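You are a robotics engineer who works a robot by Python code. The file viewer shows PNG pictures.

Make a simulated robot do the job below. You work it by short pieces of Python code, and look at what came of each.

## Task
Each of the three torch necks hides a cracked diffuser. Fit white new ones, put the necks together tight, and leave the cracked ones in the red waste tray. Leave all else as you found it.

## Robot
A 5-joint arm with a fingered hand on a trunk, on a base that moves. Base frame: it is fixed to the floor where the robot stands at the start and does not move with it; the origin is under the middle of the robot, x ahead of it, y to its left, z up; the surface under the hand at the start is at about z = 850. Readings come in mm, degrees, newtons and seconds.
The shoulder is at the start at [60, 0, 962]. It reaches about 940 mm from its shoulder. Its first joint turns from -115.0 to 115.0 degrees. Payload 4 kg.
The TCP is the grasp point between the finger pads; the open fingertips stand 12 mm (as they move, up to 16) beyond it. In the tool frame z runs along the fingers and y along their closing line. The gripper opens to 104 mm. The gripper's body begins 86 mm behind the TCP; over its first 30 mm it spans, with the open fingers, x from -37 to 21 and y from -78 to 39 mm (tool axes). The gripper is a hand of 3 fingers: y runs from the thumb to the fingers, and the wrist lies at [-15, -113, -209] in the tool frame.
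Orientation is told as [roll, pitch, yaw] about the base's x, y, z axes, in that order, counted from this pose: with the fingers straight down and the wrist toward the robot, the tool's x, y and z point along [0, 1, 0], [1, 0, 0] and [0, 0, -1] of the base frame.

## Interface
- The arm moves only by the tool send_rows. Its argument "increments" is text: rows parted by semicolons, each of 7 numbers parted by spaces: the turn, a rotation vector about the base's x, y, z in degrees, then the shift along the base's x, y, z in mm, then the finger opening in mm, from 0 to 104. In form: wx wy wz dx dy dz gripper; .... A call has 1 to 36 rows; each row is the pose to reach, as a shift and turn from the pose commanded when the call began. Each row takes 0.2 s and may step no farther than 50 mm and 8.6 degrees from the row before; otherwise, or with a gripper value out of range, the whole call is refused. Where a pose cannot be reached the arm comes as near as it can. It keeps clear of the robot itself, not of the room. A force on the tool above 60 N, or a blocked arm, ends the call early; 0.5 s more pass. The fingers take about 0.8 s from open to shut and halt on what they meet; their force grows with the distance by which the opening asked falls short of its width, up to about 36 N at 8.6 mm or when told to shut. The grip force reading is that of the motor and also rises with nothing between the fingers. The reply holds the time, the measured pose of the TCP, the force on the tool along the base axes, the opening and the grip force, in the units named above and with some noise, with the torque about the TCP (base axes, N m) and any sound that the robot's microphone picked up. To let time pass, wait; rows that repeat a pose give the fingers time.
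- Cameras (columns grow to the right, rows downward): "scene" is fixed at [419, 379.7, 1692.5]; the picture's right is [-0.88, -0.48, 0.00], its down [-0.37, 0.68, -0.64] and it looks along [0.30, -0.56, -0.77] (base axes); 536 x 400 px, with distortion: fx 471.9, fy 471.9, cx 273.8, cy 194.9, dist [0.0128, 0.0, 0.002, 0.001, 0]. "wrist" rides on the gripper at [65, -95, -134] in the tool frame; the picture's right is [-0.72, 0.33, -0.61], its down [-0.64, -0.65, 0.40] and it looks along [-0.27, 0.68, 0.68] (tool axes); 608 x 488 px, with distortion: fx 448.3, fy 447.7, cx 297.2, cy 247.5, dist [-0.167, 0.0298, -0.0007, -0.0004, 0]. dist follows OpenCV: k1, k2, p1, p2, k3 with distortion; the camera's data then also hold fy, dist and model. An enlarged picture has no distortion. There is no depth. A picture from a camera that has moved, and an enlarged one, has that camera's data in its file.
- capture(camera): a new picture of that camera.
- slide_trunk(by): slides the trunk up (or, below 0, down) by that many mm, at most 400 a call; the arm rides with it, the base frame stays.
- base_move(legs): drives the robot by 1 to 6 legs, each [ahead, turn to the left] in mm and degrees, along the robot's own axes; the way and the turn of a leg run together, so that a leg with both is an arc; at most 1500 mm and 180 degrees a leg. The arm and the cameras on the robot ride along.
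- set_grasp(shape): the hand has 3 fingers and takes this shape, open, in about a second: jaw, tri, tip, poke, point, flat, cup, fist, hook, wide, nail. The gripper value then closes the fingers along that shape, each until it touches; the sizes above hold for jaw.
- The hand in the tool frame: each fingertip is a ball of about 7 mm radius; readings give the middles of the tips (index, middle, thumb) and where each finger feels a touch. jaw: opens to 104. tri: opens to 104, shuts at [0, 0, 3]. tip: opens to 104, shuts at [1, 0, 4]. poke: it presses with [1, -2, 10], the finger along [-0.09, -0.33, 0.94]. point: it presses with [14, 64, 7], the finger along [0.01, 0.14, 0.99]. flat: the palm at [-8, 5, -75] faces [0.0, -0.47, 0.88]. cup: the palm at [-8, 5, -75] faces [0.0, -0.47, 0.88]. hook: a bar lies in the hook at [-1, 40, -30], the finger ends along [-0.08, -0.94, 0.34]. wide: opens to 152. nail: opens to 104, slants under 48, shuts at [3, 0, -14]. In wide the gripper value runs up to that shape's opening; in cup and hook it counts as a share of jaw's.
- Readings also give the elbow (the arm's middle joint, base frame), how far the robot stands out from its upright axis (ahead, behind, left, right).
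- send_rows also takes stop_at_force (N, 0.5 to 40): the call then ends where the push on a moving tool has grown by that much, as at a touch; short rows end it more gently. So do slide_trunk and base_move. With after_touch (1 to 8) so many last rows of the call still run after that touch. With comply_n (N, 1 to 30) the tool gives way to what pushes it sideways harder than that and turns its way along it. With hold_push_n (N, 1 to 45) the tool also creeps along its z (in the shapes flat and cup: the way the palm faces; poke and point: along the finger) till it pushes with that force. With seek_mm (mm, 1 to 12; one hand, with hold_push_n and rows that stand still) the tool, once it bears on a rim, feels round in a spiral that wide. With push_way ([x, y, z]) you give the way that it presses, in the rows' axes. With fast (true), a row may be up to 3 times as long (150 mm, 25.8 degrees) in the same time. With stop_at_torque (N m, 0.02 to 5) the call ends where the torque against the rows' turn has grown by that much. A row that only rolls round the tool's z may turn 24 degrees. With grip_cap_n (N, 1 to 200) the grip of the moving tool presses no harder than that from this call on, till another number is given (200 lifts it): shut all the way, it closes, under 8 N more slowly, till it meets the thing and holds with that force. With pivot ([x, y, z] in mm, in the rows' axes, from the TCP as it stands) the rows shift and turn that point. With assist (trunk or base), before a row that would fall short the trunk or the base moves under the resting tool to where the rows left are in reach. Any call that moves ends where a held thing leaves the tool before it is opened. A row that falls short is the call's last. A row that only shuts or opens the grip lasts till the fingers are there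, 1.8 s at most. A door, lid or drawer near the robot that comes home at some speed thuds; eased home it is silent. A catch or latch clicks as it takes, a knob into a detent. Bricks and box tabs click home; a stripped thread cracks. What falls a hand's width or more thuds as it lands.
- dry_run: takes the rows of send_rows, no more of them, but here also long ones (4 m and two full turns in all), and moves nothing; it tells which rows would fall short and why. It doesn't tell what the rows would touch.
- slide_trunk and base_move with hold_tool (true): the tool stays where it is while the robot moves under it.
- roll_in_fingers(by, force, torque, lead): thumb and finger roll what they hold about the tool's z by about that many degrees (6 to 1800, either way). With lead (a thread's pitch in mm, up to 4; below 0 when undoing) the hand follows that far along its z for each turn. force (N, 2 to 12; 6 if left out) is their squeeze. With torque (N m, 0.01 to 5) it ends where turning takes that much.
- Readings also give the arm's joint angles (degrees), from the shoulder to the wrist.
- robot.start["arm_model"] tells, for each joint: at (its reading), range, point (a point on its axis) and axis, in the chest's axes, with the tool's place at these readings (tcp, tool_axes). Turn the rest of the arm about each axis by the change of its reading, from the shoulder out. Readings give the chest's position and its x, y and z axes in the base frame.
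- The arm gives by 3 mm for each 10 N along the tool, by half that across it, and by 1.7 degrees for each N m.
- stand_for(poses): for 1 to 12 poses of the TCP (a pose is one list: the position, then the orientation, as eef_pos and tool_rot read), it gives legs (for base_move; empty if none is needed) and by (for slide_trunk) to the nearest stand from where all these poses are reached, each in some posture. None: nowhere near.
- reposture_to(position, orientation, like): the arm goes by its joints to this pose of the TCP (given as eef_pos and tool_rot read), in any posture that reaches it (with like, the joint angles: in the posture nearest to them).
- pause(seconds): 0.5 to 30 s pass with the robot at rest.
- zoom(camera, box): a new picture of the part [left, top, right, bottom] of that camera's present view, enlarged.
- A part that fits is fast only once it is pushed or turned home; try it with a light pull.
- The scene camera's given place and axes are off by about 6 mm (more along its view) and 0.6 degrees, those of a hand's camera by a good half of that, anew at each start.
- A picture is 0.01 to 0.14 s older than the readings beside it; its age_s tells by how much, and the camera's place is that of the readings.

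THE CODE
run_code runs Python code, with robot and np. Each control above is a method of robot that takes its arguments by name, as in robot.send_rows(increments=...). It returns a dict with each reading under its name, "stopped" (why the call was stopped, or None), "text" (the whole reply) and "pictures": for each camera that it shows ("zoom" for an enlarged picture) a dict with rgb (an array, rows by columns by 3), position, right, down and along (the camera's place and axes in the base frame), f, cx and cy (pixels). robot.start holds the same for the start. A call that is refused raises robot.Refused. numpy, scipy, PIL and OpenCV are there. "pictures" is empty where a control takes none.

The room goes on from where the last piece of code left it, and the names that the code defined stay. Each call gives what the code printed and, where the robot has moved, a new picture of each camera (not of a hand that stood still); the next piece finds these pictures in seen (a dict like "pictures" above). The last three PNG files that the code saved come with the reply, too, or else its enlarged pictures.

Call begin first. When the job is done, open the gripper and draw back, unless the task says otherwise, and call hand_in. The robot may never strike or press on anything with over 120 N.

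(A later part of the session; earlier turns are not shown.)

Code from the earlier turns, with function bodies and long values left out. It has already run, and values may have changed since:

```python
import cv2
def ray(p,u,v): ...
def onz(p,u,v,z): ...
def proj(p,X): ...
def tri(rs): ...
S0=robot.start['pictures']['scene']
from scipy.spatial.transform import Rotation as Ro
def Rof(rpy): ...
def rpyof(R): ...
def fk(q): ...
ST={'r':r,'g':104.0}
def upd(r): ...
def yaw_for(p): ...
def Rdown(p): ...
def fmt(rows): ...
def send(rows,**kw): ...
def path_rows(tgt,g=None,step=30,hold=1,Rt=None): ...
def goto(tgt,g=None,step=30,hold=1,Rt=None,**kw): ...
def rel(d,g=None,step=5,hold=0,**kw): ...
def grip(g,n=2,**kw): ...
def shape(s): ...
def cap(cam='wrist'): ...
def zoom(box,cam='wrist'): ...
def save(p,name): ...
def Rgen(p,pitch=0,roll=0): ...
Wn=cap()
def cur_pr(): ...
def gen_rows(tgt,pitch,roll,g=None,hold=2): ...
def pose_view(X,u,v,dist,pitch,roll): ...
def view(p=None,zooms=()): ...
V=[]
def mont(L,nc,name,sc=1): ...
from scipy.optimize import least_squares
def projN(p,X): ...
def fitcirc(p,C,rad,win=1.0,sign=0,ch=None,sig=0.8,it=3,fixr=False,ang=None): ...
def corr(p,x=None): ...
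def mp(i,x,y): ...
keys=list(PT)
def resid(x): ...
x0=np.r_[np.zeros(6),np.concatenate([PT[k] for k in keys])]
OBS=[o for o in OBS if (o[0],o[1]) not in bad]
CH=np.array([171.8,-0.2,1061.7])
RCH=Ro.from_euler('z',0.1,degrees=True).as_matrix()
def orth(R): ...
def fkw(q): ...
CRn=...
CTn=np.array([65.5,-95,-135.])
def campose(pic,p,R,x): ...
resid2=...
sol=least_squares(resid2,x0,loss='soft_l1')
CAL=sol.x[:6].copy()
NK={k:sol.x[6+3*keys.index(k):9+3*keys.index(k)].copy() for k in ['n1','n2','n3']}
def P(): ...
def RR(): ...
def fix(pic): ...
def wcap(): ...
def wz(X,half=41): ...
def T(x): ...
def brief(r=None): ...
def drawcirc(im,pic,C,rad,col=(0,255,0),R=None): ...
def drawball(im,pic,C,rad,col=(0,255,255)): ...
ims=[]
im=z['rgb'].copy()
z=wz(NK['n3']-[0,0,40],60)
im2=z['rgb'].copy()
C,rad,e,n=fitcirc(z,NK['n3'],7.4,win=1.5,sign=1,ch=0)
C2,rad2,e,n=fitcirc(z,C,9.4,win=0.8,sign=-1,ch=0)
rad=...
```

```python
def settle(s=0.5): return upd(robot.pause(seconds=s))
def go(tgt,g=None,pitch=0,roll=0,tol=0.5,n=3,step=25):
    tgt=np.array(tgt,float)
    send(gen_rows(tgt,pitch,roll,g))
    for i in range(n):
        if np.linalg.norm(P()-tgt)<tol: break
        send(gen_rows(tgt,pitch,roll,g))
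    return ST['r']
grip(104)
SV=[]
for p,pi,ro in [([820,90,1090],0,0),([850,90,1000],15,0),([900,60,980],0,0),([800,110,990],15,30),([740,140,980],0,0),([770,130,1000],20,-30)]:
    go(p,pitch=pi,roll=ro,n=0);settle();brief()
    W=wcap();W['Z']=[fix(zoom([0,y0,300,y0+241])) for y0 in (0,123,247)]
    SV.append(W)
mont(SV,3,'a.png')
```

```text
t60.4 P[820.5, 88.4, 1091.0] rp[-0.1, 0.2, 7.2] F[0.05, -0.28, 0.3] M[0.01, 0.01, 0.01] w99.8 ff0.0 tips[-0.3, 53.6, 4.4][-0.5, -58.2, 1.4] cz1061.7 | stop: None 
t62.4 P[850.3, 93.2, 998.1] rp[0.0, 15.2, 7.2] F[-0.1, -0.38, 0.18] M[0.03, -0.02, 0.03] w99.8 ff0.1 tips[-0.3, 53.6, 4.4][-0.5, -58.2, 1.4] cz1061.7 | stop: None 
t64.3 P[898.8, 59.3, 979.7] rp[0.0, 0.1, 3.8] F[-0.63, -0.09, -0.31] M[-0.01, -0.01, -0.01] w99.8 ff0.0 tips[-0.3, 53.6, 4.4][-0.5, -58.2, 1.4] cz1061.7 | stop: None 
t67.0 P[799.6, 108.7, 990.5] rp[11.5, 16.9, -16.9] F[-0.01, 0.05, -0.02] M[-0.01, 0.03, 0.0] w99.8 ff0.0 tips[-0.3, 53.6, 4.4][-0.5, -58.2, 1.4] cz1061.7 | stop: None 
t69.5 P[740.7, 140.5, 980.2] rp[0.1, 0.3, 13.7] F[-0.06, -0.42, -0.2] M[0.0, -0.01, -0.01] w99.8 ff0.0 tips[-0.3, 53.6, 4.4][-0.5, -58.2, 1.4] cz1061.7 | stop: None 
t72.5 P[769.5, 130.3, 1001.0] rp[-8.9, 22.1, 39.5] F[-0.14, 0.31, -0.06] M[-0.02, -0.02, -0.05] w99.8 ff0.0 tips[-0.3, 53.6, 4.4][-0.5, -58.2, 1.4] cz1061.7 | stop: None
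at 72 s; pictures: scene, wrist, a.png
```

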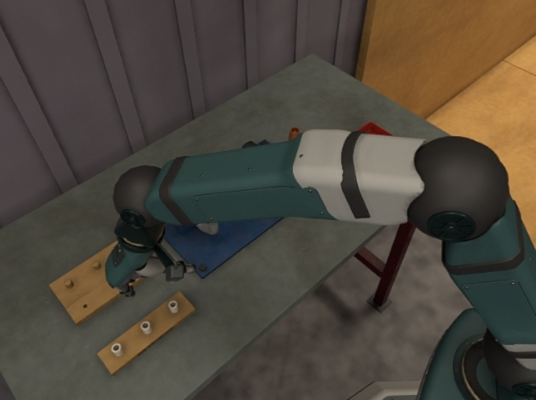

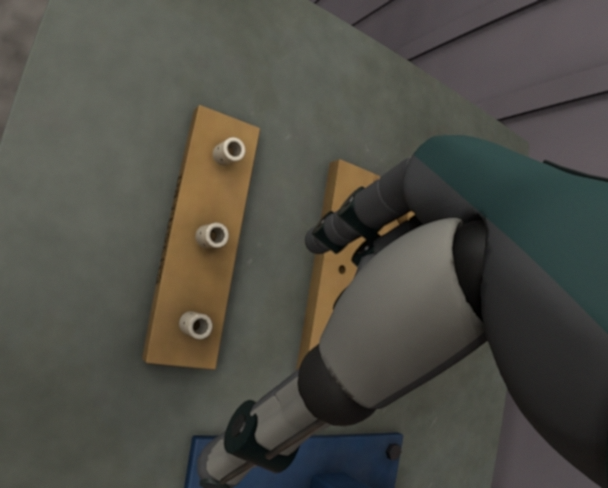

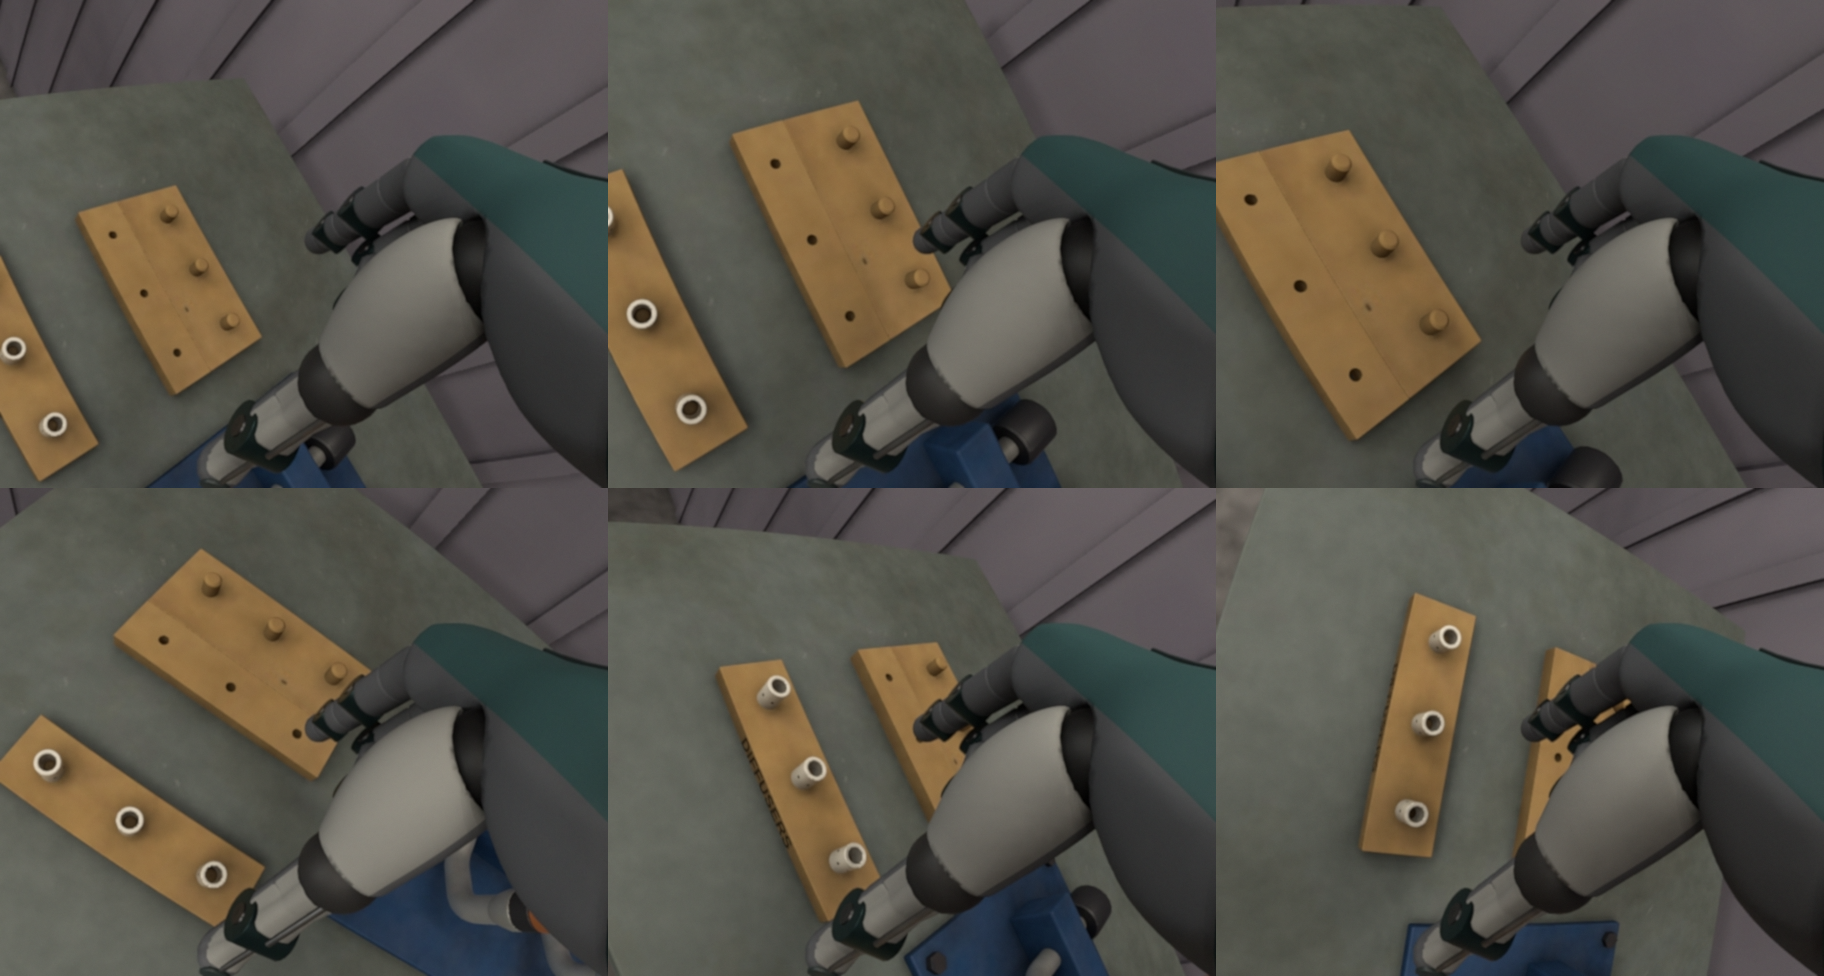

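```python
def mq(i,x,y): return (x-(i%3)*608,y-(i//3)*488)
pk={'h1':{0:(177,352),1:(850,316),2:(1355,375),3:(297,734)},'h2':{0:(144,293),1:(812,240),2:(1300,286),3:(230,687)},'h3':{0:(112,235),1:(775,163),2:(1251,199),3:(164,640),4:(889,677)},
'p1':{0:(233,320),1:(920,278),2:(1438,320),3:(338,671)},'p2':{0:(201,265),1:(885,205),2:(1388,240),3:(276,625)},'p3':{0:(171,212),1:(850,134),2:(1340,163),3:(212,580)},
'd1':{0:(55,424),1:(691,409),3:(213,874),4:(854,856),5:(1416,814)},'d2':{0:(14,348),1:(642,314),3:(130,820),4:(815,769),5:(1433,723)},'d3':{3:(47,762),4:(779,686),5:(1450,637)}}
F={}
def bestz(W,X,m=8):
    best=None
    for z in W['Z']:
        u,v=proj(z,X);h,w=z['rgb'].shape[:2];d=min(u,v,w-u,h-v)
        if best is None or d>best[0]: best=(d,z)
    return best[1] if best[0]>m else W
for k,d in pk.items():
    X,res=tri([ray(SV[i],*mq(i,*xy)) for i,xy in d.items()])
    rs=[];rads=[]
    for i,xy in d.items():
        z=bestz(SV[i],X,25);C=onz(SV[i],*mq(i,*xy),X[2])
        if k[0]=='h': C,rad,e,n=fitcirc(z,C,3.5,win=1.5,sign=1)
        elif k[0]=='d': C,rad,e,n=fitcirc(z,C,5.3,win=1.5,sign=1)
        else: C,rad,e,n=fitcirc(z,C,5.3,win=1.5,sign=-1)
        rs.append(ray(z,*proj(z,C)));rads.append(round(rad,2))
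    F[k],res2=tri(rs);print(k,X.round(1),F[k].round(2),res2,rads)
mont([SV[2]['Z'][1],SV[2]['Z'][2],SV[4]['Z'][1],SV[4]['Z'][2]],2,'a.png')
```

```text
h1 [887.1  75.  867.8] [888.72  74.38 864.3 ] [1.15, 0.43, 0.56, 0.81] [np.float64(3.69), np.float64(3.73), np.float64(3.77), np.float64(3.51)]
h2 [905.9 131.3 868.1] [905.98 131.32 868.28] [1.05, 0.37, 0.29, 0.71] [np.float64(3.67), np.float64(3.71), np.float64(3.75), np.float64(3.71)]
h3 [926.9 188.  864.3] [927.19 187.97 863.95] [1.15, 0.43, 0.59, 0.63, 0.29] [np.float64(3.71), np.float64(3.74), np.float64(3.79), np.float64(3.74), np.float64(3.66)]
p1 [948.2  53.6 872.3] [948.54  53.73 872.53] [1.16, 0.87, 0.51, 0.56] [np.float64(6.52), np.float64(6.21), np.float64(6.68), np.float64(6.08)]
p2 [965.4 112.1 876.1] [963.48 112.2  879.29] [1.16, 0.49, 0.46, 0.59] [np.float64(6.43), np.float64(6.49), np.float64(6.58), np.float64(6.48)]
p3 [980.8 168.6 880.4] [980.9  168.47 881.37] [1.17, 0.48, 0.35, 0.73] [np.float64(6.31), np.float64(6.35), np.float64(6.42), np.float64(6.38)]
d1 [775.6 112.8 880.1] [775.54 112.85 881.77] [0.74, 0.61, 0.41, 0.36, 0.58] [np.float64(5.37), np.float64(5.38), np.float64(5.38), np.float64(5.36), np.float64(5.36)]
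d2 [794.5 169.7 881.3] [794.5  169.96 881.77] [0.79, 0.59, 0.42, 0.4, 0.57] [np.float64(5.36), np.float64(5.33), np.float64(5.35), np.float64(5.3), np.float64(5.33)]
d3 [814.3 227.1 880.6] [814.35 227.19 880.78] [0.22, 0.31, 0.44] [np.float64(5.37), np.float64(5.29), np.float64(5.32)]
at 72 s; pictures: a.png
```

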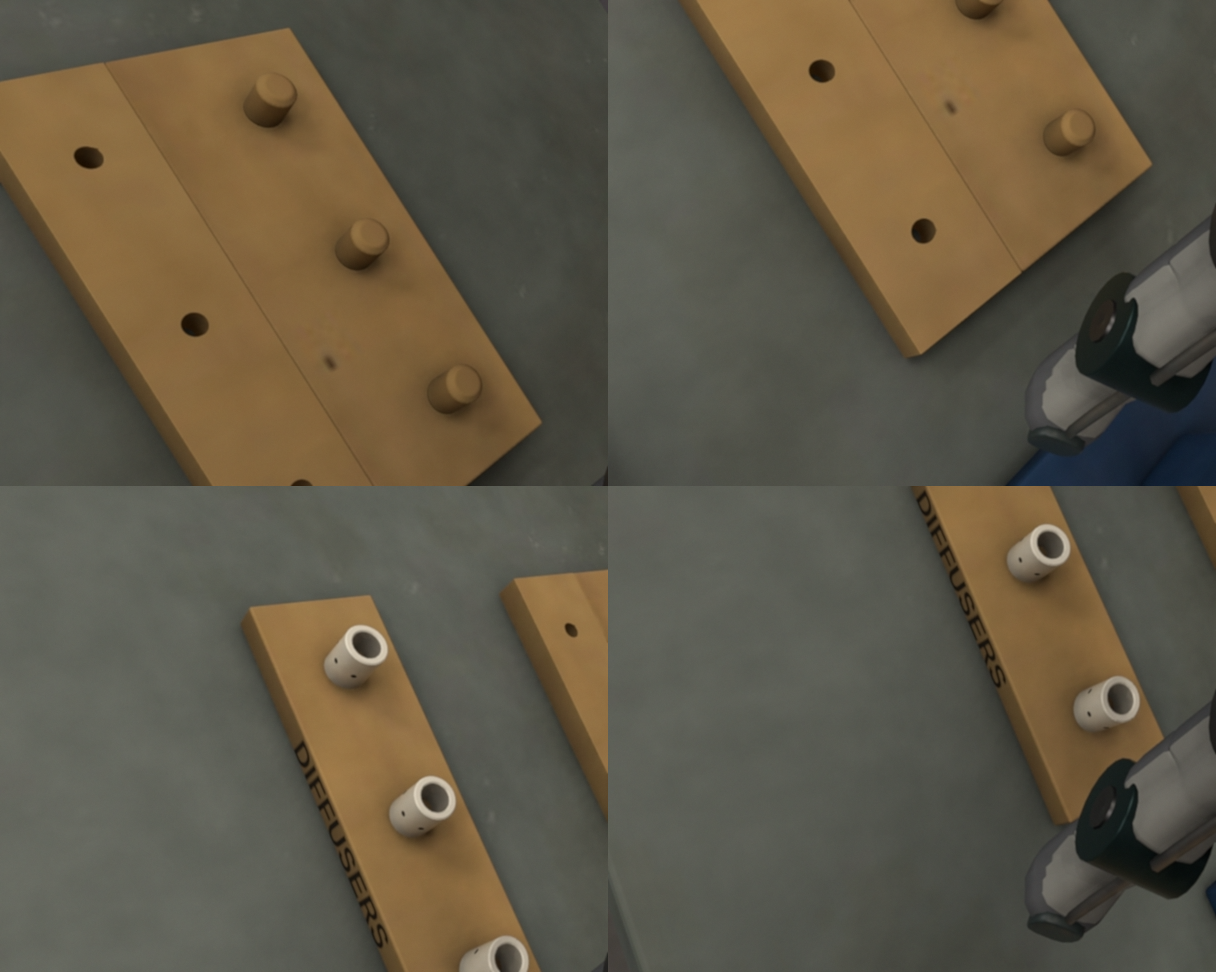

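```python
go([790,90,1100],n=0);brief()
grip(46)
go([784,-48,1085]);settle();brief()
z=wz(NK['n3'],41);C,rad,e,n=fitcirc(z,NK['n3'],7.45,win=2,sign=1,ch=0);print(C,rad,e,n)
go([C[0],C[1],1060],step=10);settle();brief()
z=wz(NK['n3'],41);C,rad,e,n=fitcirc(z,NK['n3'],7.45,win=2,sign=1,ch=0);print(C,rad,e,n)
go([C[0],C[1],1026]);settle();brief()
z=wz(NK['n3'],41);C,rad,e,n=fitcirc(z,NK['n3'],7.45,win=2,sign=1,ch=0);print(C,rad,e,n)
save(wz(T([0,0,10]),90),'a.png')
```

```text
t74.8 P[791.5, 89.8, 1100.0] rp[0.0, -0.3, 7.6] F[-0.06, 0.03, 0.71] M[-0.01, 0.02, -0.02] w99.8 ff0.0 tips[-0.3, 53.6, 4.4][-0.5, -58.2, 1.4] cz1061.7 | stop: None 
t79.9 P[783.7, -47.9, 1085.1] rp[-0.1, 0.1, -6.4] F[0.03, -0.12, -0.08] M[-0.03, 0.01, -0.01] w45.6 ff0.0 tips[0.3, 29.7, 3.9][0.3, -31.5, 3.3] cz1061.7 | stop: None 
[ 783.66054428  -48.30466213 1047.38050671] 7.484559803019399 0.004333242861059183 75
t83.4 P[783.8, -48.7, 1059.7] rp[0.1, -0.3, -6.7] F[0.08, -0.5, -0.25] M[0.02, -0.02, 0.01] w45.6 ff0.0 tips[0.3, 29.7, 3.9][0.3, -31.5, 3.3] cz1061.7 | stop: None 
[ 783.85519077  -48.34303308 1047.38050671] 7.4812742035209 0.0034492495451732275 66
t86.9 P[783.3, -48.7, 1025.1] rp[0.0, -0.1, -6.6] F[-0.09, -0.45, -0.23] M[-0.04, 0.0, -0.01] w45.6 ff0.0 tips[0.3, 29.7, 3.9][0.3, -31.5, 3.3] cz1061.7 | stop: None 
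[ 783.42377671  -48.22706396 1047.38050671] 7.4761922002907335 0.03577160116640954 63
at 87 s; pictures: scene, wrist, a.png
```

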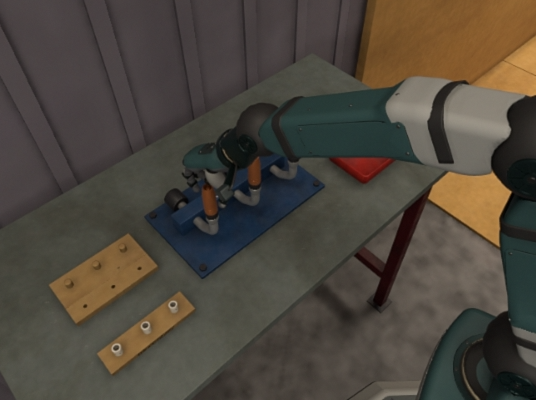

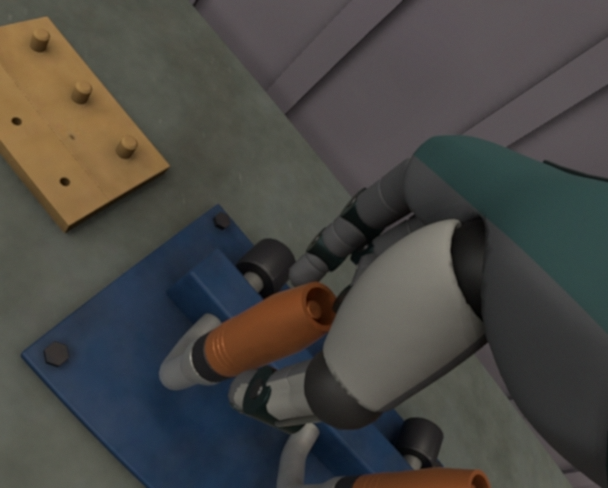

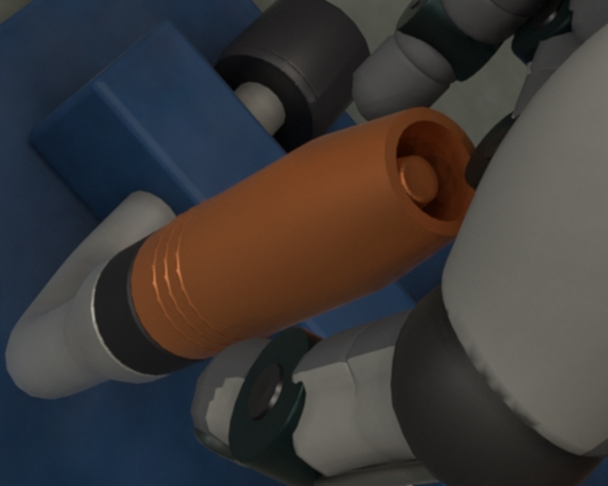

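```python
NK['n3'][:2]=[783.6,-48.3]
grip(0,n=3,grip_cap_n=15);brief();print(ST['r']['text'])
a=wz(T([0,0,10]),90)
rel([0,0,5],step=0.7,stop_at_force=7);brief()
settle();brief()
b=wz(T([0,0,10]),90);mont([a,b],2,'a.png')
```

```text
t89.9 P[783.7, -48.8, 1026.3] rp[0.0, -0.3, -6.6] F[-0.29, -0.38, -0.02] M[0.0, -0.05, 0.01] w20.3 ff14.9 tips[2.4, 15.2, 3.3][0.5, -17.5, 3.3] cz1061.7 | stop: None ['touch: [[0.9, 12.6, 4.4], -, [0.3, -11.6, 2.8]]']
t: 89.9
eef_pos: [784.5, -47.9, 1025.2]
tool_rot: [0.0, -0.2, -6.5]
force: [-1.4, -1.6, -0.4]
mean force: [-0.29, -0.38, -0.02]
moment: [0.0, -0.05, 0.01]
grip_width: 20.3
finger_force: 14.9
shape: tip
fingertips: [[2.4, 15.2, 3.3], [-8.5, -2.8, -58.5], [0.5, -17.5, 3.3]]
touch: [[0.9, 12.6, 4.4], -, [0.3, -11.6, 2.8]]
joint angles: [6.7, 13.4, 0.0, 107.2, 0.0, 22.1, 0.0]
elbow: [347.0, -11.3, 1383.5]
joints allow a turn about the tool's z of: [0.0, 0.0]
trunk travel left (down, up): [-575.0, 415.0]
robot x, y, heading: [172.3, -2.0, 0.2]
stands out: [656.0, 286.0, 326.0, 326.0]
chest position: [172.0, -0.2, 1061.7]
chest axes: [[1.0, 0.002, -0.0001], [-0.002, 1.0, 0.0001], [0.0001, -0.0001, 1.0]]
t91.8 P[783.9, -48.8, 1025.9] rp[0.0, -0.2, -6.6] F[-0.4, -0.4, -0.1] M[-0.02, 0.02, 0.05] w19.4 ff15.4 tips[2.4, 15.2, 3.3][0.5, -17.5, 3.3] cz1061.8 | stop: stopped in row 7: the force on the tool changed by as much as was asked; the commanded pose now lies on the row's line, as far along as the tool got ['touch: [[1.1, 12.3, 4.4], -, [1.0, -11.7, 2.7]]', "stopped in row 7: the force on the tool changed by as much as was asked; the commanded pose now lies on the row's line, as far along as the tool got"]
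t92.3 P[784.5, -48.9, 1026.6] rp[0.0, -0.3, -6.6] F[-1.17, -0.15, -0.08] M[-0.02, 0.01, 0.0] w19.4 ff14.9 tips[2.4, 15.2, 3.3][0.5, -17.5, 3.3] cz1061.8 | stop: None ['touch: [[1.2, 12.0, 3.8], -, [2.1, -12.6, 3.4]]']
at 92 s; pictures: scene, wrist, a.png
```

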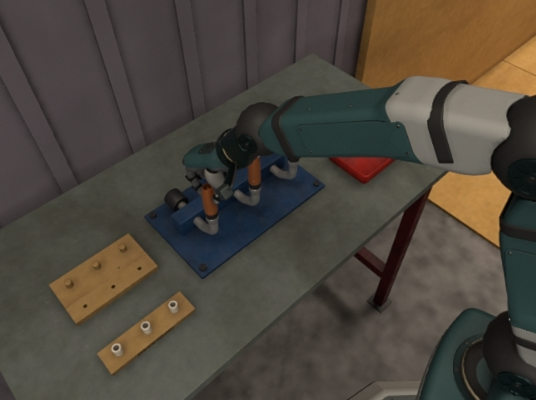

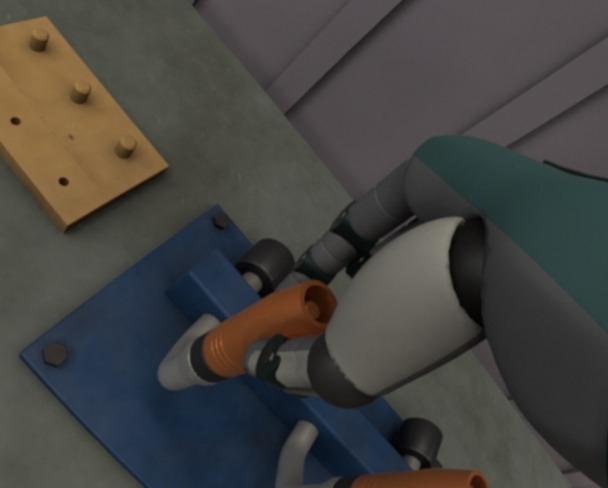

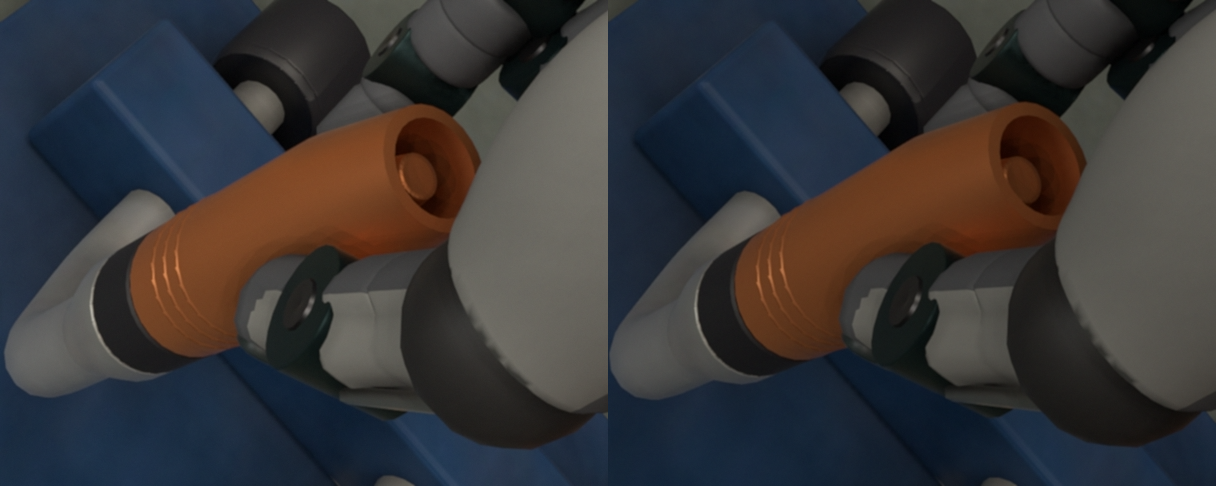

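```python
grip(32,n=2);go([783.6,-48.3,1025.5]);brief()
a=wz(NK['n3']-[0,0,65],41);a2=wz(NK['n3'],41)
r=upd(robot.roll_in_fingers(by=-180,force=8));brief()
settle();brief()
b=wz(NK['n3']-[0,0,65],41);b2=wz(NK['n3'],41);mont([a,b,a2,b2],2,'a.png')
```

```text
t96.5 P[783.1, -49.4, 1025.6] rp[0.2, -0.2, -7.0] F[-0.08, 0.16, -0.12] M[0.0, -0.04, 0.01] w31.2 ff0.0 tips[0.6, 23.1, 4.1][0.3, -23.6, 2.6] cz1061.7 | stop: None 
t103.5 P[783.4, -48.5, 1026.1] rp[0.2, -0.2, -6.9] F[1.12, -0.32, 0.18] M[-0.01, -0.05, -0.01] w21.2 ff0.1 tips[6.5, 19.3, 4.6][-7.2, -19.7, 4.5] cz1061.7 | stop: it turns too hard, or the strokes slip, at about 0.17 N m ['fingers rolled: -57.0', 'strokes: 2', 'stopped: it turns too hard, or the strokes slip, at about 0.17 N m']
t104.1 P[783.4, -48.5, 1026.1] rp[0.2, -0.2, -6.9] F[0.03, -0.18, -0.26] M[0.02, 0.01, 0.01] w29.9 ff0.1 tips[0.2, 20.1, 3.8][0.2, -22.1, 2.3] cz1061.7 | stop: None
at 104 s; pictures: scene, wrist, a.png
```

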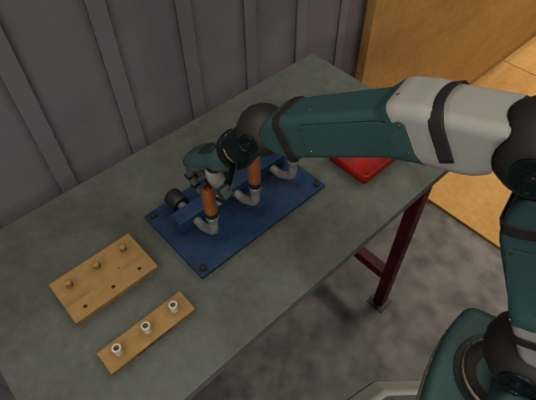

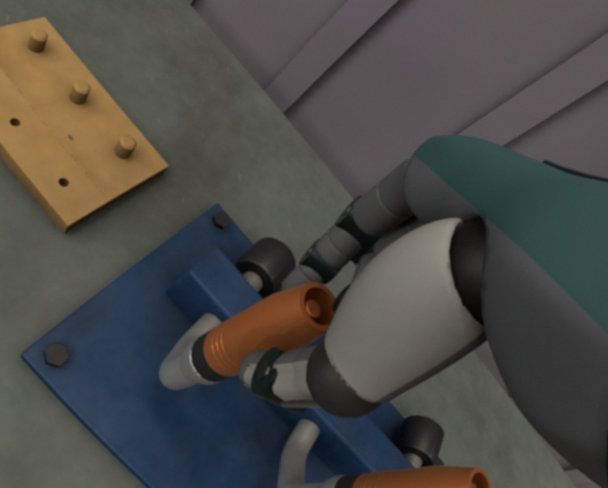

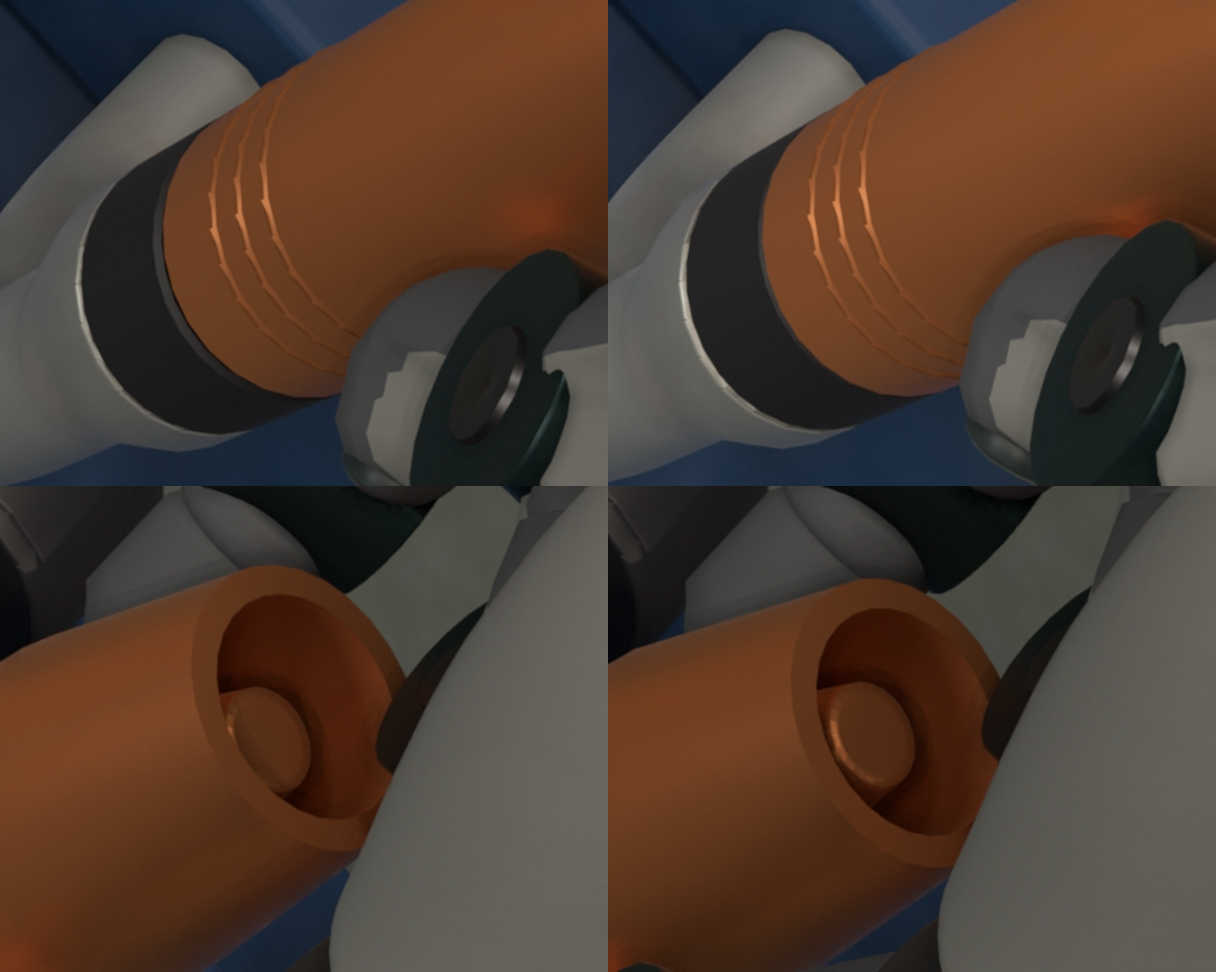

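```python
grip(46);go([783.6,-48.3,1100],n=0);brief()
shape('tri');brief();print(ST['r']['fingertips'])
for g in [46,24,16]:
    grip(g,n=4);settle();print(g,ST['r']['grip_width'],ST['r']['fingertips'])
shape('jaw')
for g in [46,24,16]:
    grip(g,n=4);settle();print(g,ST['r']['grip_width'],ST['r']['fingertips'])
```

```text
t106.8 P[783.9, -47.9, 1098.1] rp[-0.1, 0.3, -6.4] F[-0.06, -0.3, 0.27] M[0.0, 0.0, 0.02] w46.3 ff0.0 tips[-0.4, 29.6, 4.7][0.4, -31.2, 2.7] cz1061.7 | stop: None 
t107.7 P[783.9, -47.9, 1098.1] rp[-0.1, 0.3, -6.4] F[-0.4, 0.4, -0.3] M[-0.03, 0.03, 0.0] w96.4 ff0.1 tips[7.8, 57.8, 2.5][0.0, -59.2, 2.1] cz1061.7 | stop: None 
[[7.8, 57.8, 2.5], [-9.1, 54.8, 3.4], [0.0, -59.2, 2.1]]
46 45.4 [[8.1, 29.3, 5.0], [-9.7, 29.3, 3.6], [-0.3, -30.2, 3.2]]
24 25.0 [[7.4, 19.1, 4.5], [-8.6, 19.1, 4.3], [0.0, -19.9, 3.6]]
16 14.9 [[8.7, 15.2, 3.6], [-9.1, 14.4, 3.5], [-0.7, -15.5, 2.9]]
46 46.1 [[5.7, 30.2, 3.9], [-11.0, 29.2, 3.9], [1.2, -31.4, 2.3]]
24 22.7 [[6.2, 18.5, 4.1], [-10.8, 18.7, 4.1], [0.5, -19.9, 2.8]]
16 17.3 [[6.9, 14.8, 4.5], [-11.0, 14.9, 4.2], [0.0, -16.3, 3.0]]
at 122 s; pictures: scene, wrist
```

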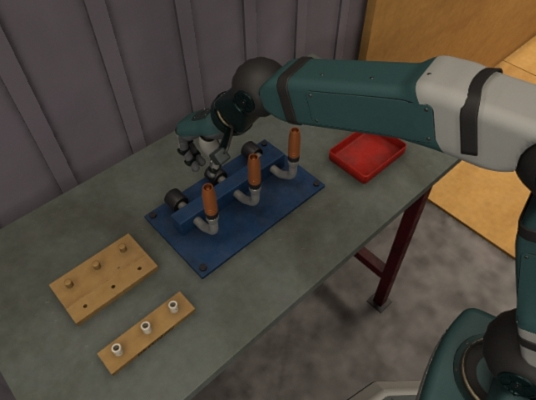

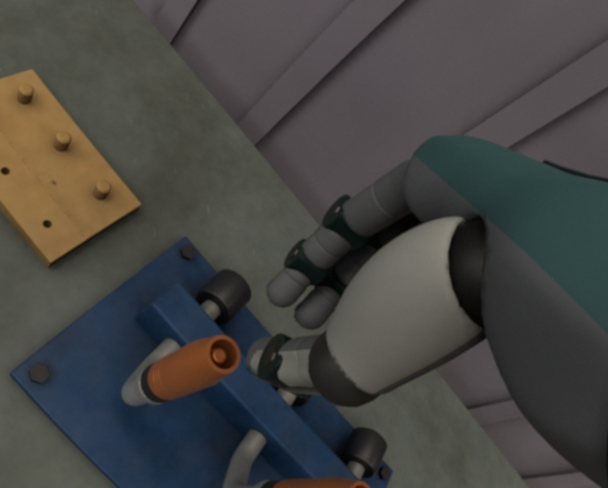

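```python
shape('tri');grip(46,n=3)
go([783.6,-48.3,1060],n=1);go([783.6,-48.3,1023]);settle();brief()
grip(0,n=4,grip_cap_n=28);brief();print(ST['r']['fingertips'])
a=wz(T([0,0,20]),90)
rel([0,0,20],step=1.5,stop_at_force=22);brief()
settle();brief()
b=wz(T([0,0,20]),90);mont([a,b],2,'a.png')
```

```text
t129.3 P[784.2, -47.9, 1023.1] rp[-0.1, 0.2, -6.4] F[-0.05, 0.06, -0.44] M[0.01, 0.01, -0.04] w45.1 ff0.0 tips[7.6, 30.8, 3.9][0.0, -30.6, 2.9] cz1061.7 | stop: None 
t131.7 P[783.6, -47.8, 1022.4] rp[0.0, 0.3, -6.5] F[0.04, 0.52, 0.15] M[0.0, -0.01, 0.0] w15.4 ff19.3 tips[8.2, 12.2, 3.7][0.3, -17.3, 3.1] cz1061.7 | stop: None ['touch: [[6.9, 9.0, 3.2], [-7.8, 10.3, 3.8], [-0.6, -12.6, 2.7]]']
[[8.2, 12.2, 3.7], [-9.4, 13.8, 3.3], [0.3, -17.3, 3.1]]
t135.0 P[782.9, -48.7, 1041.3] rp[-0.1, 0.2, -6.5] F[2.1, -0.5, -1.4] M[-0.01, -0.06, -0.01] w13.1 ff27.8 tips[9.5, 11.3, 3.3][-3.8, -16.3, 2.4] cz1061.8 | stop: None ['touch: [[6.8, 8.0, 3.0], [-6.3, 10.8, 4.3], [-3.5, -12.8, 1.5]]', 'heard: pop']
t135.5 P[783.3, -48.8, 1041.5] rp[-0.1, 0.1, -6.5] F[1.98, 1.16, -1.67] M[0.01, -0.01, 0.01] w12.1 ff28.0 tips[10.2, 9.9, 2.7][-3.6, -15.9, 1.4] cz1061.8 | stop: None ['touch: [[7.6, 6.8, 2.8], [-5.9, 12.4, 4.0], [-3.4, -11.4, 2.1]]']
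at 135 s; pictures: scene, wrist, a.png
```

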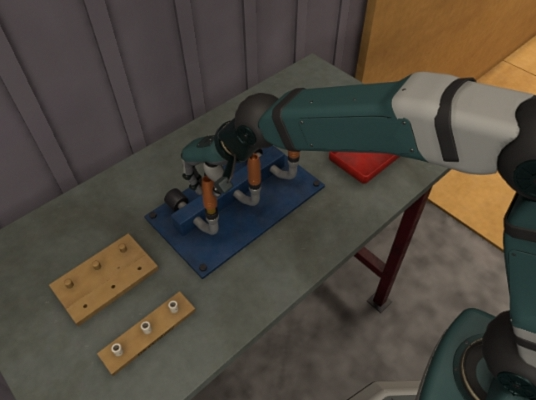

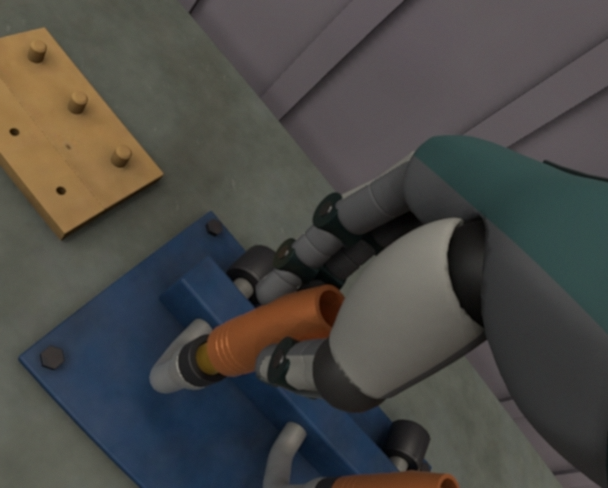

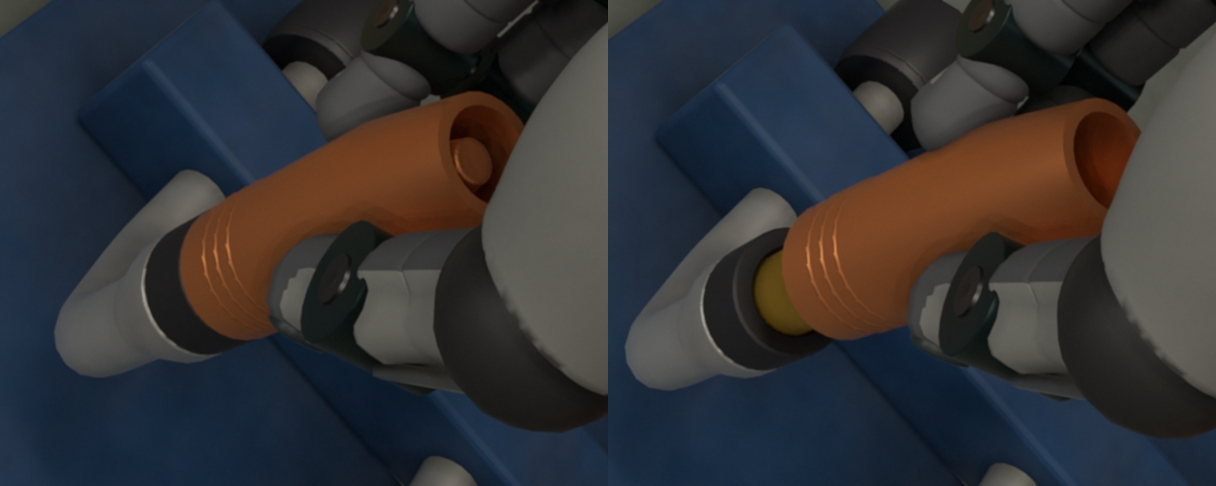

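```python
grip(0,n=2,grip_cap_n=10);brief();print(ST['r']['fingertips'])
a=wz(T([0,0,20]),90)
rel([0,0,25],step=3,stop_at_force=8);brief();print(ST['r']['fingertips'])
b=wz(T([0,0,20]),90);c=zoom([180,150,240,230],'scene');mont([a,b,c],3,'a.png')
```

```text
t136.4 P[782.6, -48.7, 1041.1] rp[-0.1, 0.3, -6.5] F[1.0, 0.34, -1.09] M[-0.02, -0.05, 0.02] w16.2 ff7.9 tips[9.0, 12.7, 4.0][2.5, -18.2, 3.2] cz1061.7 | stop: None ['touch: [[6.6, 9.3, 4.5], [-6.7, 8.5, 3.9], [-0.5, -12.5, 3.4]]']
[[9.0, 12.7, 4.0], [-7.5, 13.9, 3.1], [2.5, -18.2, 3.2]]
t138.7 P[784.1, -48.9, 1067.1] rp[-0.1, 0.2, -6.4] F[-0.3, -0.8, -0.6] M[-0.02, 0.01, 0.0] w15.9 ff10.5 tips[9.0, 12.7, 4.0][0.1, -18.0, 3.3] cz1061.7 | stop: None ['touch: [[5.8, 7.8, 4.1], [-7.0, 9.3, 4.6], [-0.4, -13.4, 3.2]]']
[[9.0, 12.7, 4.0], [-7.5, 13.9, 3.1], [0.1, -18.0, 3.3]]
at 139 s; pictures: scene, wrist, a.png
```

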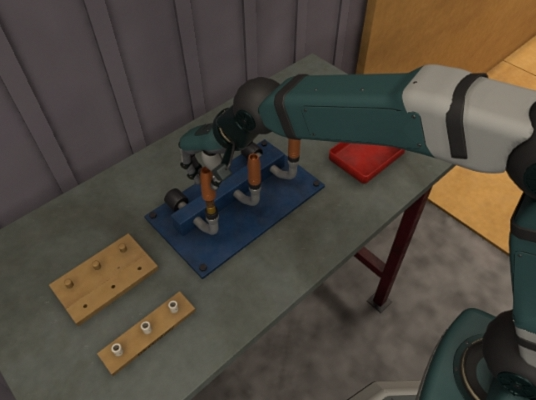

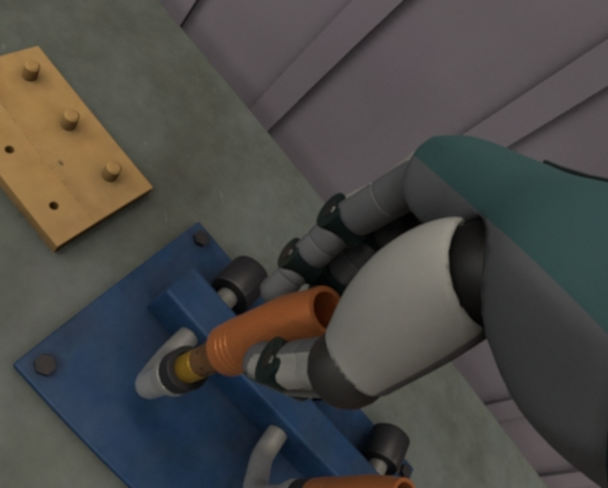

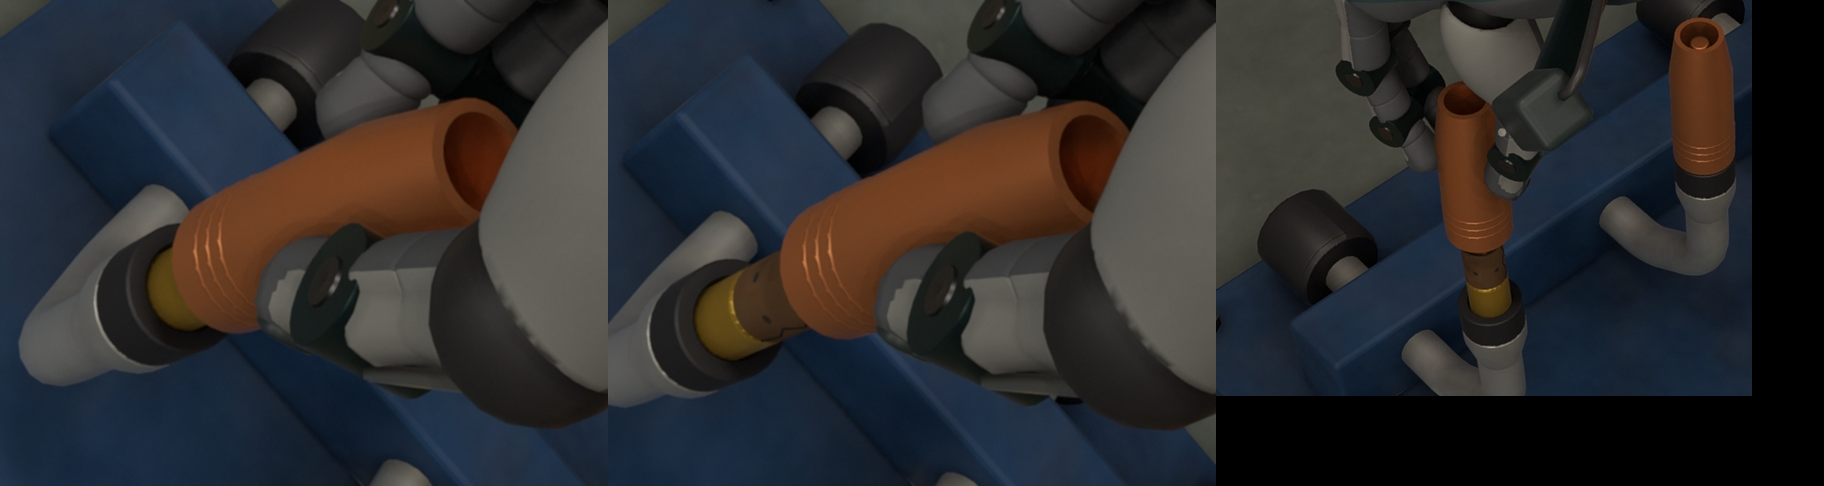

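```python
rel([0,0,40],step=4,stop_at_force=8);settle();brief();print(ST['r']['fingertips'])
b=wz(T([0,0,20]),90);b2=wz([783.6,-48.3,1010],50);c=zoom([175,140,245,230],'scene');mont([b,b2,c],3,'a.png')
```

```text
t141.7 P[783.9, -48.9, 1108.0] rp[-0.1, 0.2, -6.4] F[-0.06, 0.05, -0.97] M[0.02, 0.01, 0.04] w16.8 ff9.9 tips[9.5, 12.8, 3.3][0.1, -18.0, 3.3] cz1061.7 | stop: None ['touch: [[5.9, 9.1, 4.0], [-7.1, 9.8, 4.3], [-0.7, -12.5, 2.8]]']
[[9.5, 12.8, 3.3], [-7.5, 13.9, 3.1], [0.1, -18.0, 3.3]]
at 142 s; pictures: scene, wrist, a.png
```

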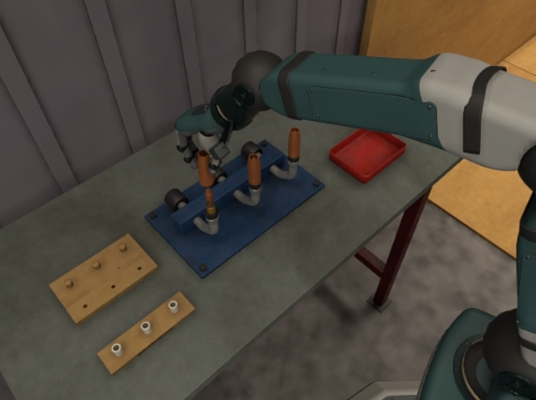

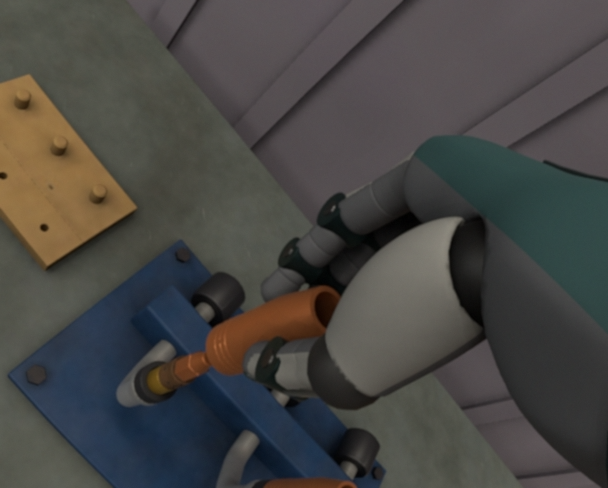

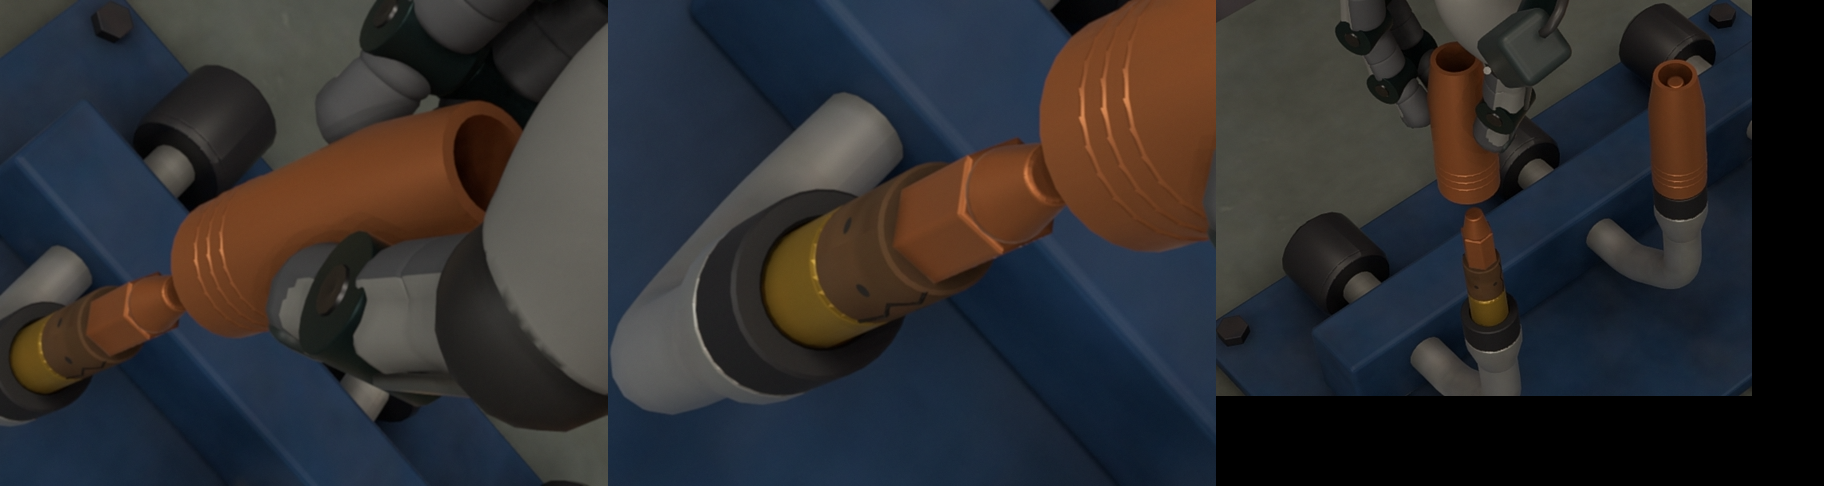

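```python
SCAL=np.zeros(6)
def sz(X,half=33,raw=False):
    u,v=proj(corr(S0,SCAL),X)
    u=np.clip(u,half*1.34,536-half*1.34);v=np.clip(v,half,400-half)
    z=zoom([u-half*1.34,v-half,u+half*1.34,v+half],'scene')
    return z if raw else corr(z,SCAL)
pts={'n1':(NK['n1'],7.45,1,0),'n2':(NK['n2'],7.45,1,0)}
for k in ['d1','d2','d3']: pts[k]=(np.r_[F[k][:2],881.5],5.35,1,None)
SO=[];ims=[]
guess={'n1':(294.5,130),'n2':(254,156),'d1':(173,303.5),'d2':(145.5,324),'d3':(117,346.5)}
for k,(X,rad,sg,ch) in pts.items():
    z=sz(X,raw=True);C=onz(S0,*guess[k],X[2])
    C,r_,e,n=fitcirc(z,C,rad,win=2.5,sign=sg,ch=ch,it=5,fixr=True);print(k,(C-X).round(2),e,n)
    im=z['rgb'].copy();drawcirc(im,z,C,rad);ims.append(im);SO.append((k,X,z,proj(z,C)))
for k,uv in {'h1':(140,268.5),'h2':(114,287),'h3':(85.5,306)}.items():
    X=np.r_[F[k][:2],866.];z=sz(X,raw=True);C=onz(S0,*uv,X[2])
    C,r_,e,n=fitcirc(z,C,3.7,win=2.5,sign=1,it=5,fixr=True);print(k,(C-X).round(2),e,n)
    im=z['rgb'].copy();drawcirc(im,z,C,3.7);ims.append(im);SO.append((k,X,z,proj(z,C)))
mont(ims,4,'a.png',0.7)
def rs(x):
    out=[]
    for k,X,z,uv in SO: out+=list((proj(corr(z,x),X)-uv)/z['f']*np.linalg.norm(X-z['position'])/(0.3 if k[0]=='n' else 0.5 if k[0]=='d' else 1.))
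    return np.r_[out,x[:3]/[5,5,8],x[3:]/0.6]
s=least_squares(rs,np.zeros(6));SCAL=s.x;print(s.x.round(2),s.fun.round(1))
```

```text
n1 [ 4.53 -2.4   0.  ] 0.029709047032892233 88
n2 [ 4.34 -1.77  0.  ] 0.0285686132688312 85
d1 [ 3.54 -0.42  0.  ] 0.056587578096334745 90
d2 [ 3.44 -0.23  0.  ] 0.05775608333928961 90
d3 [ 2.76 -0.46  0.  ] 0.0586697988004623 90
h1 [3.1  0.44 0.  ] 0.19076305756673562 90
h2 [5.08 0.35 0.  ] 0.1521997540972697 90
h3 [3.04 0.61 0.  ] 0.13094110704106 90
[-0.46  0.97  0.87 -0.1   0.2   0.12] [-0.3  0.1  0.1  0.   0.4 -0.   0.5  0.1 -1.   0.5 -0.2 -1.   1.3  0.2
 -0.2 -0.7 -0.1  0.2  0.1 -0.2  0.3  0.2]
at 142 s; pictures: a.png
```

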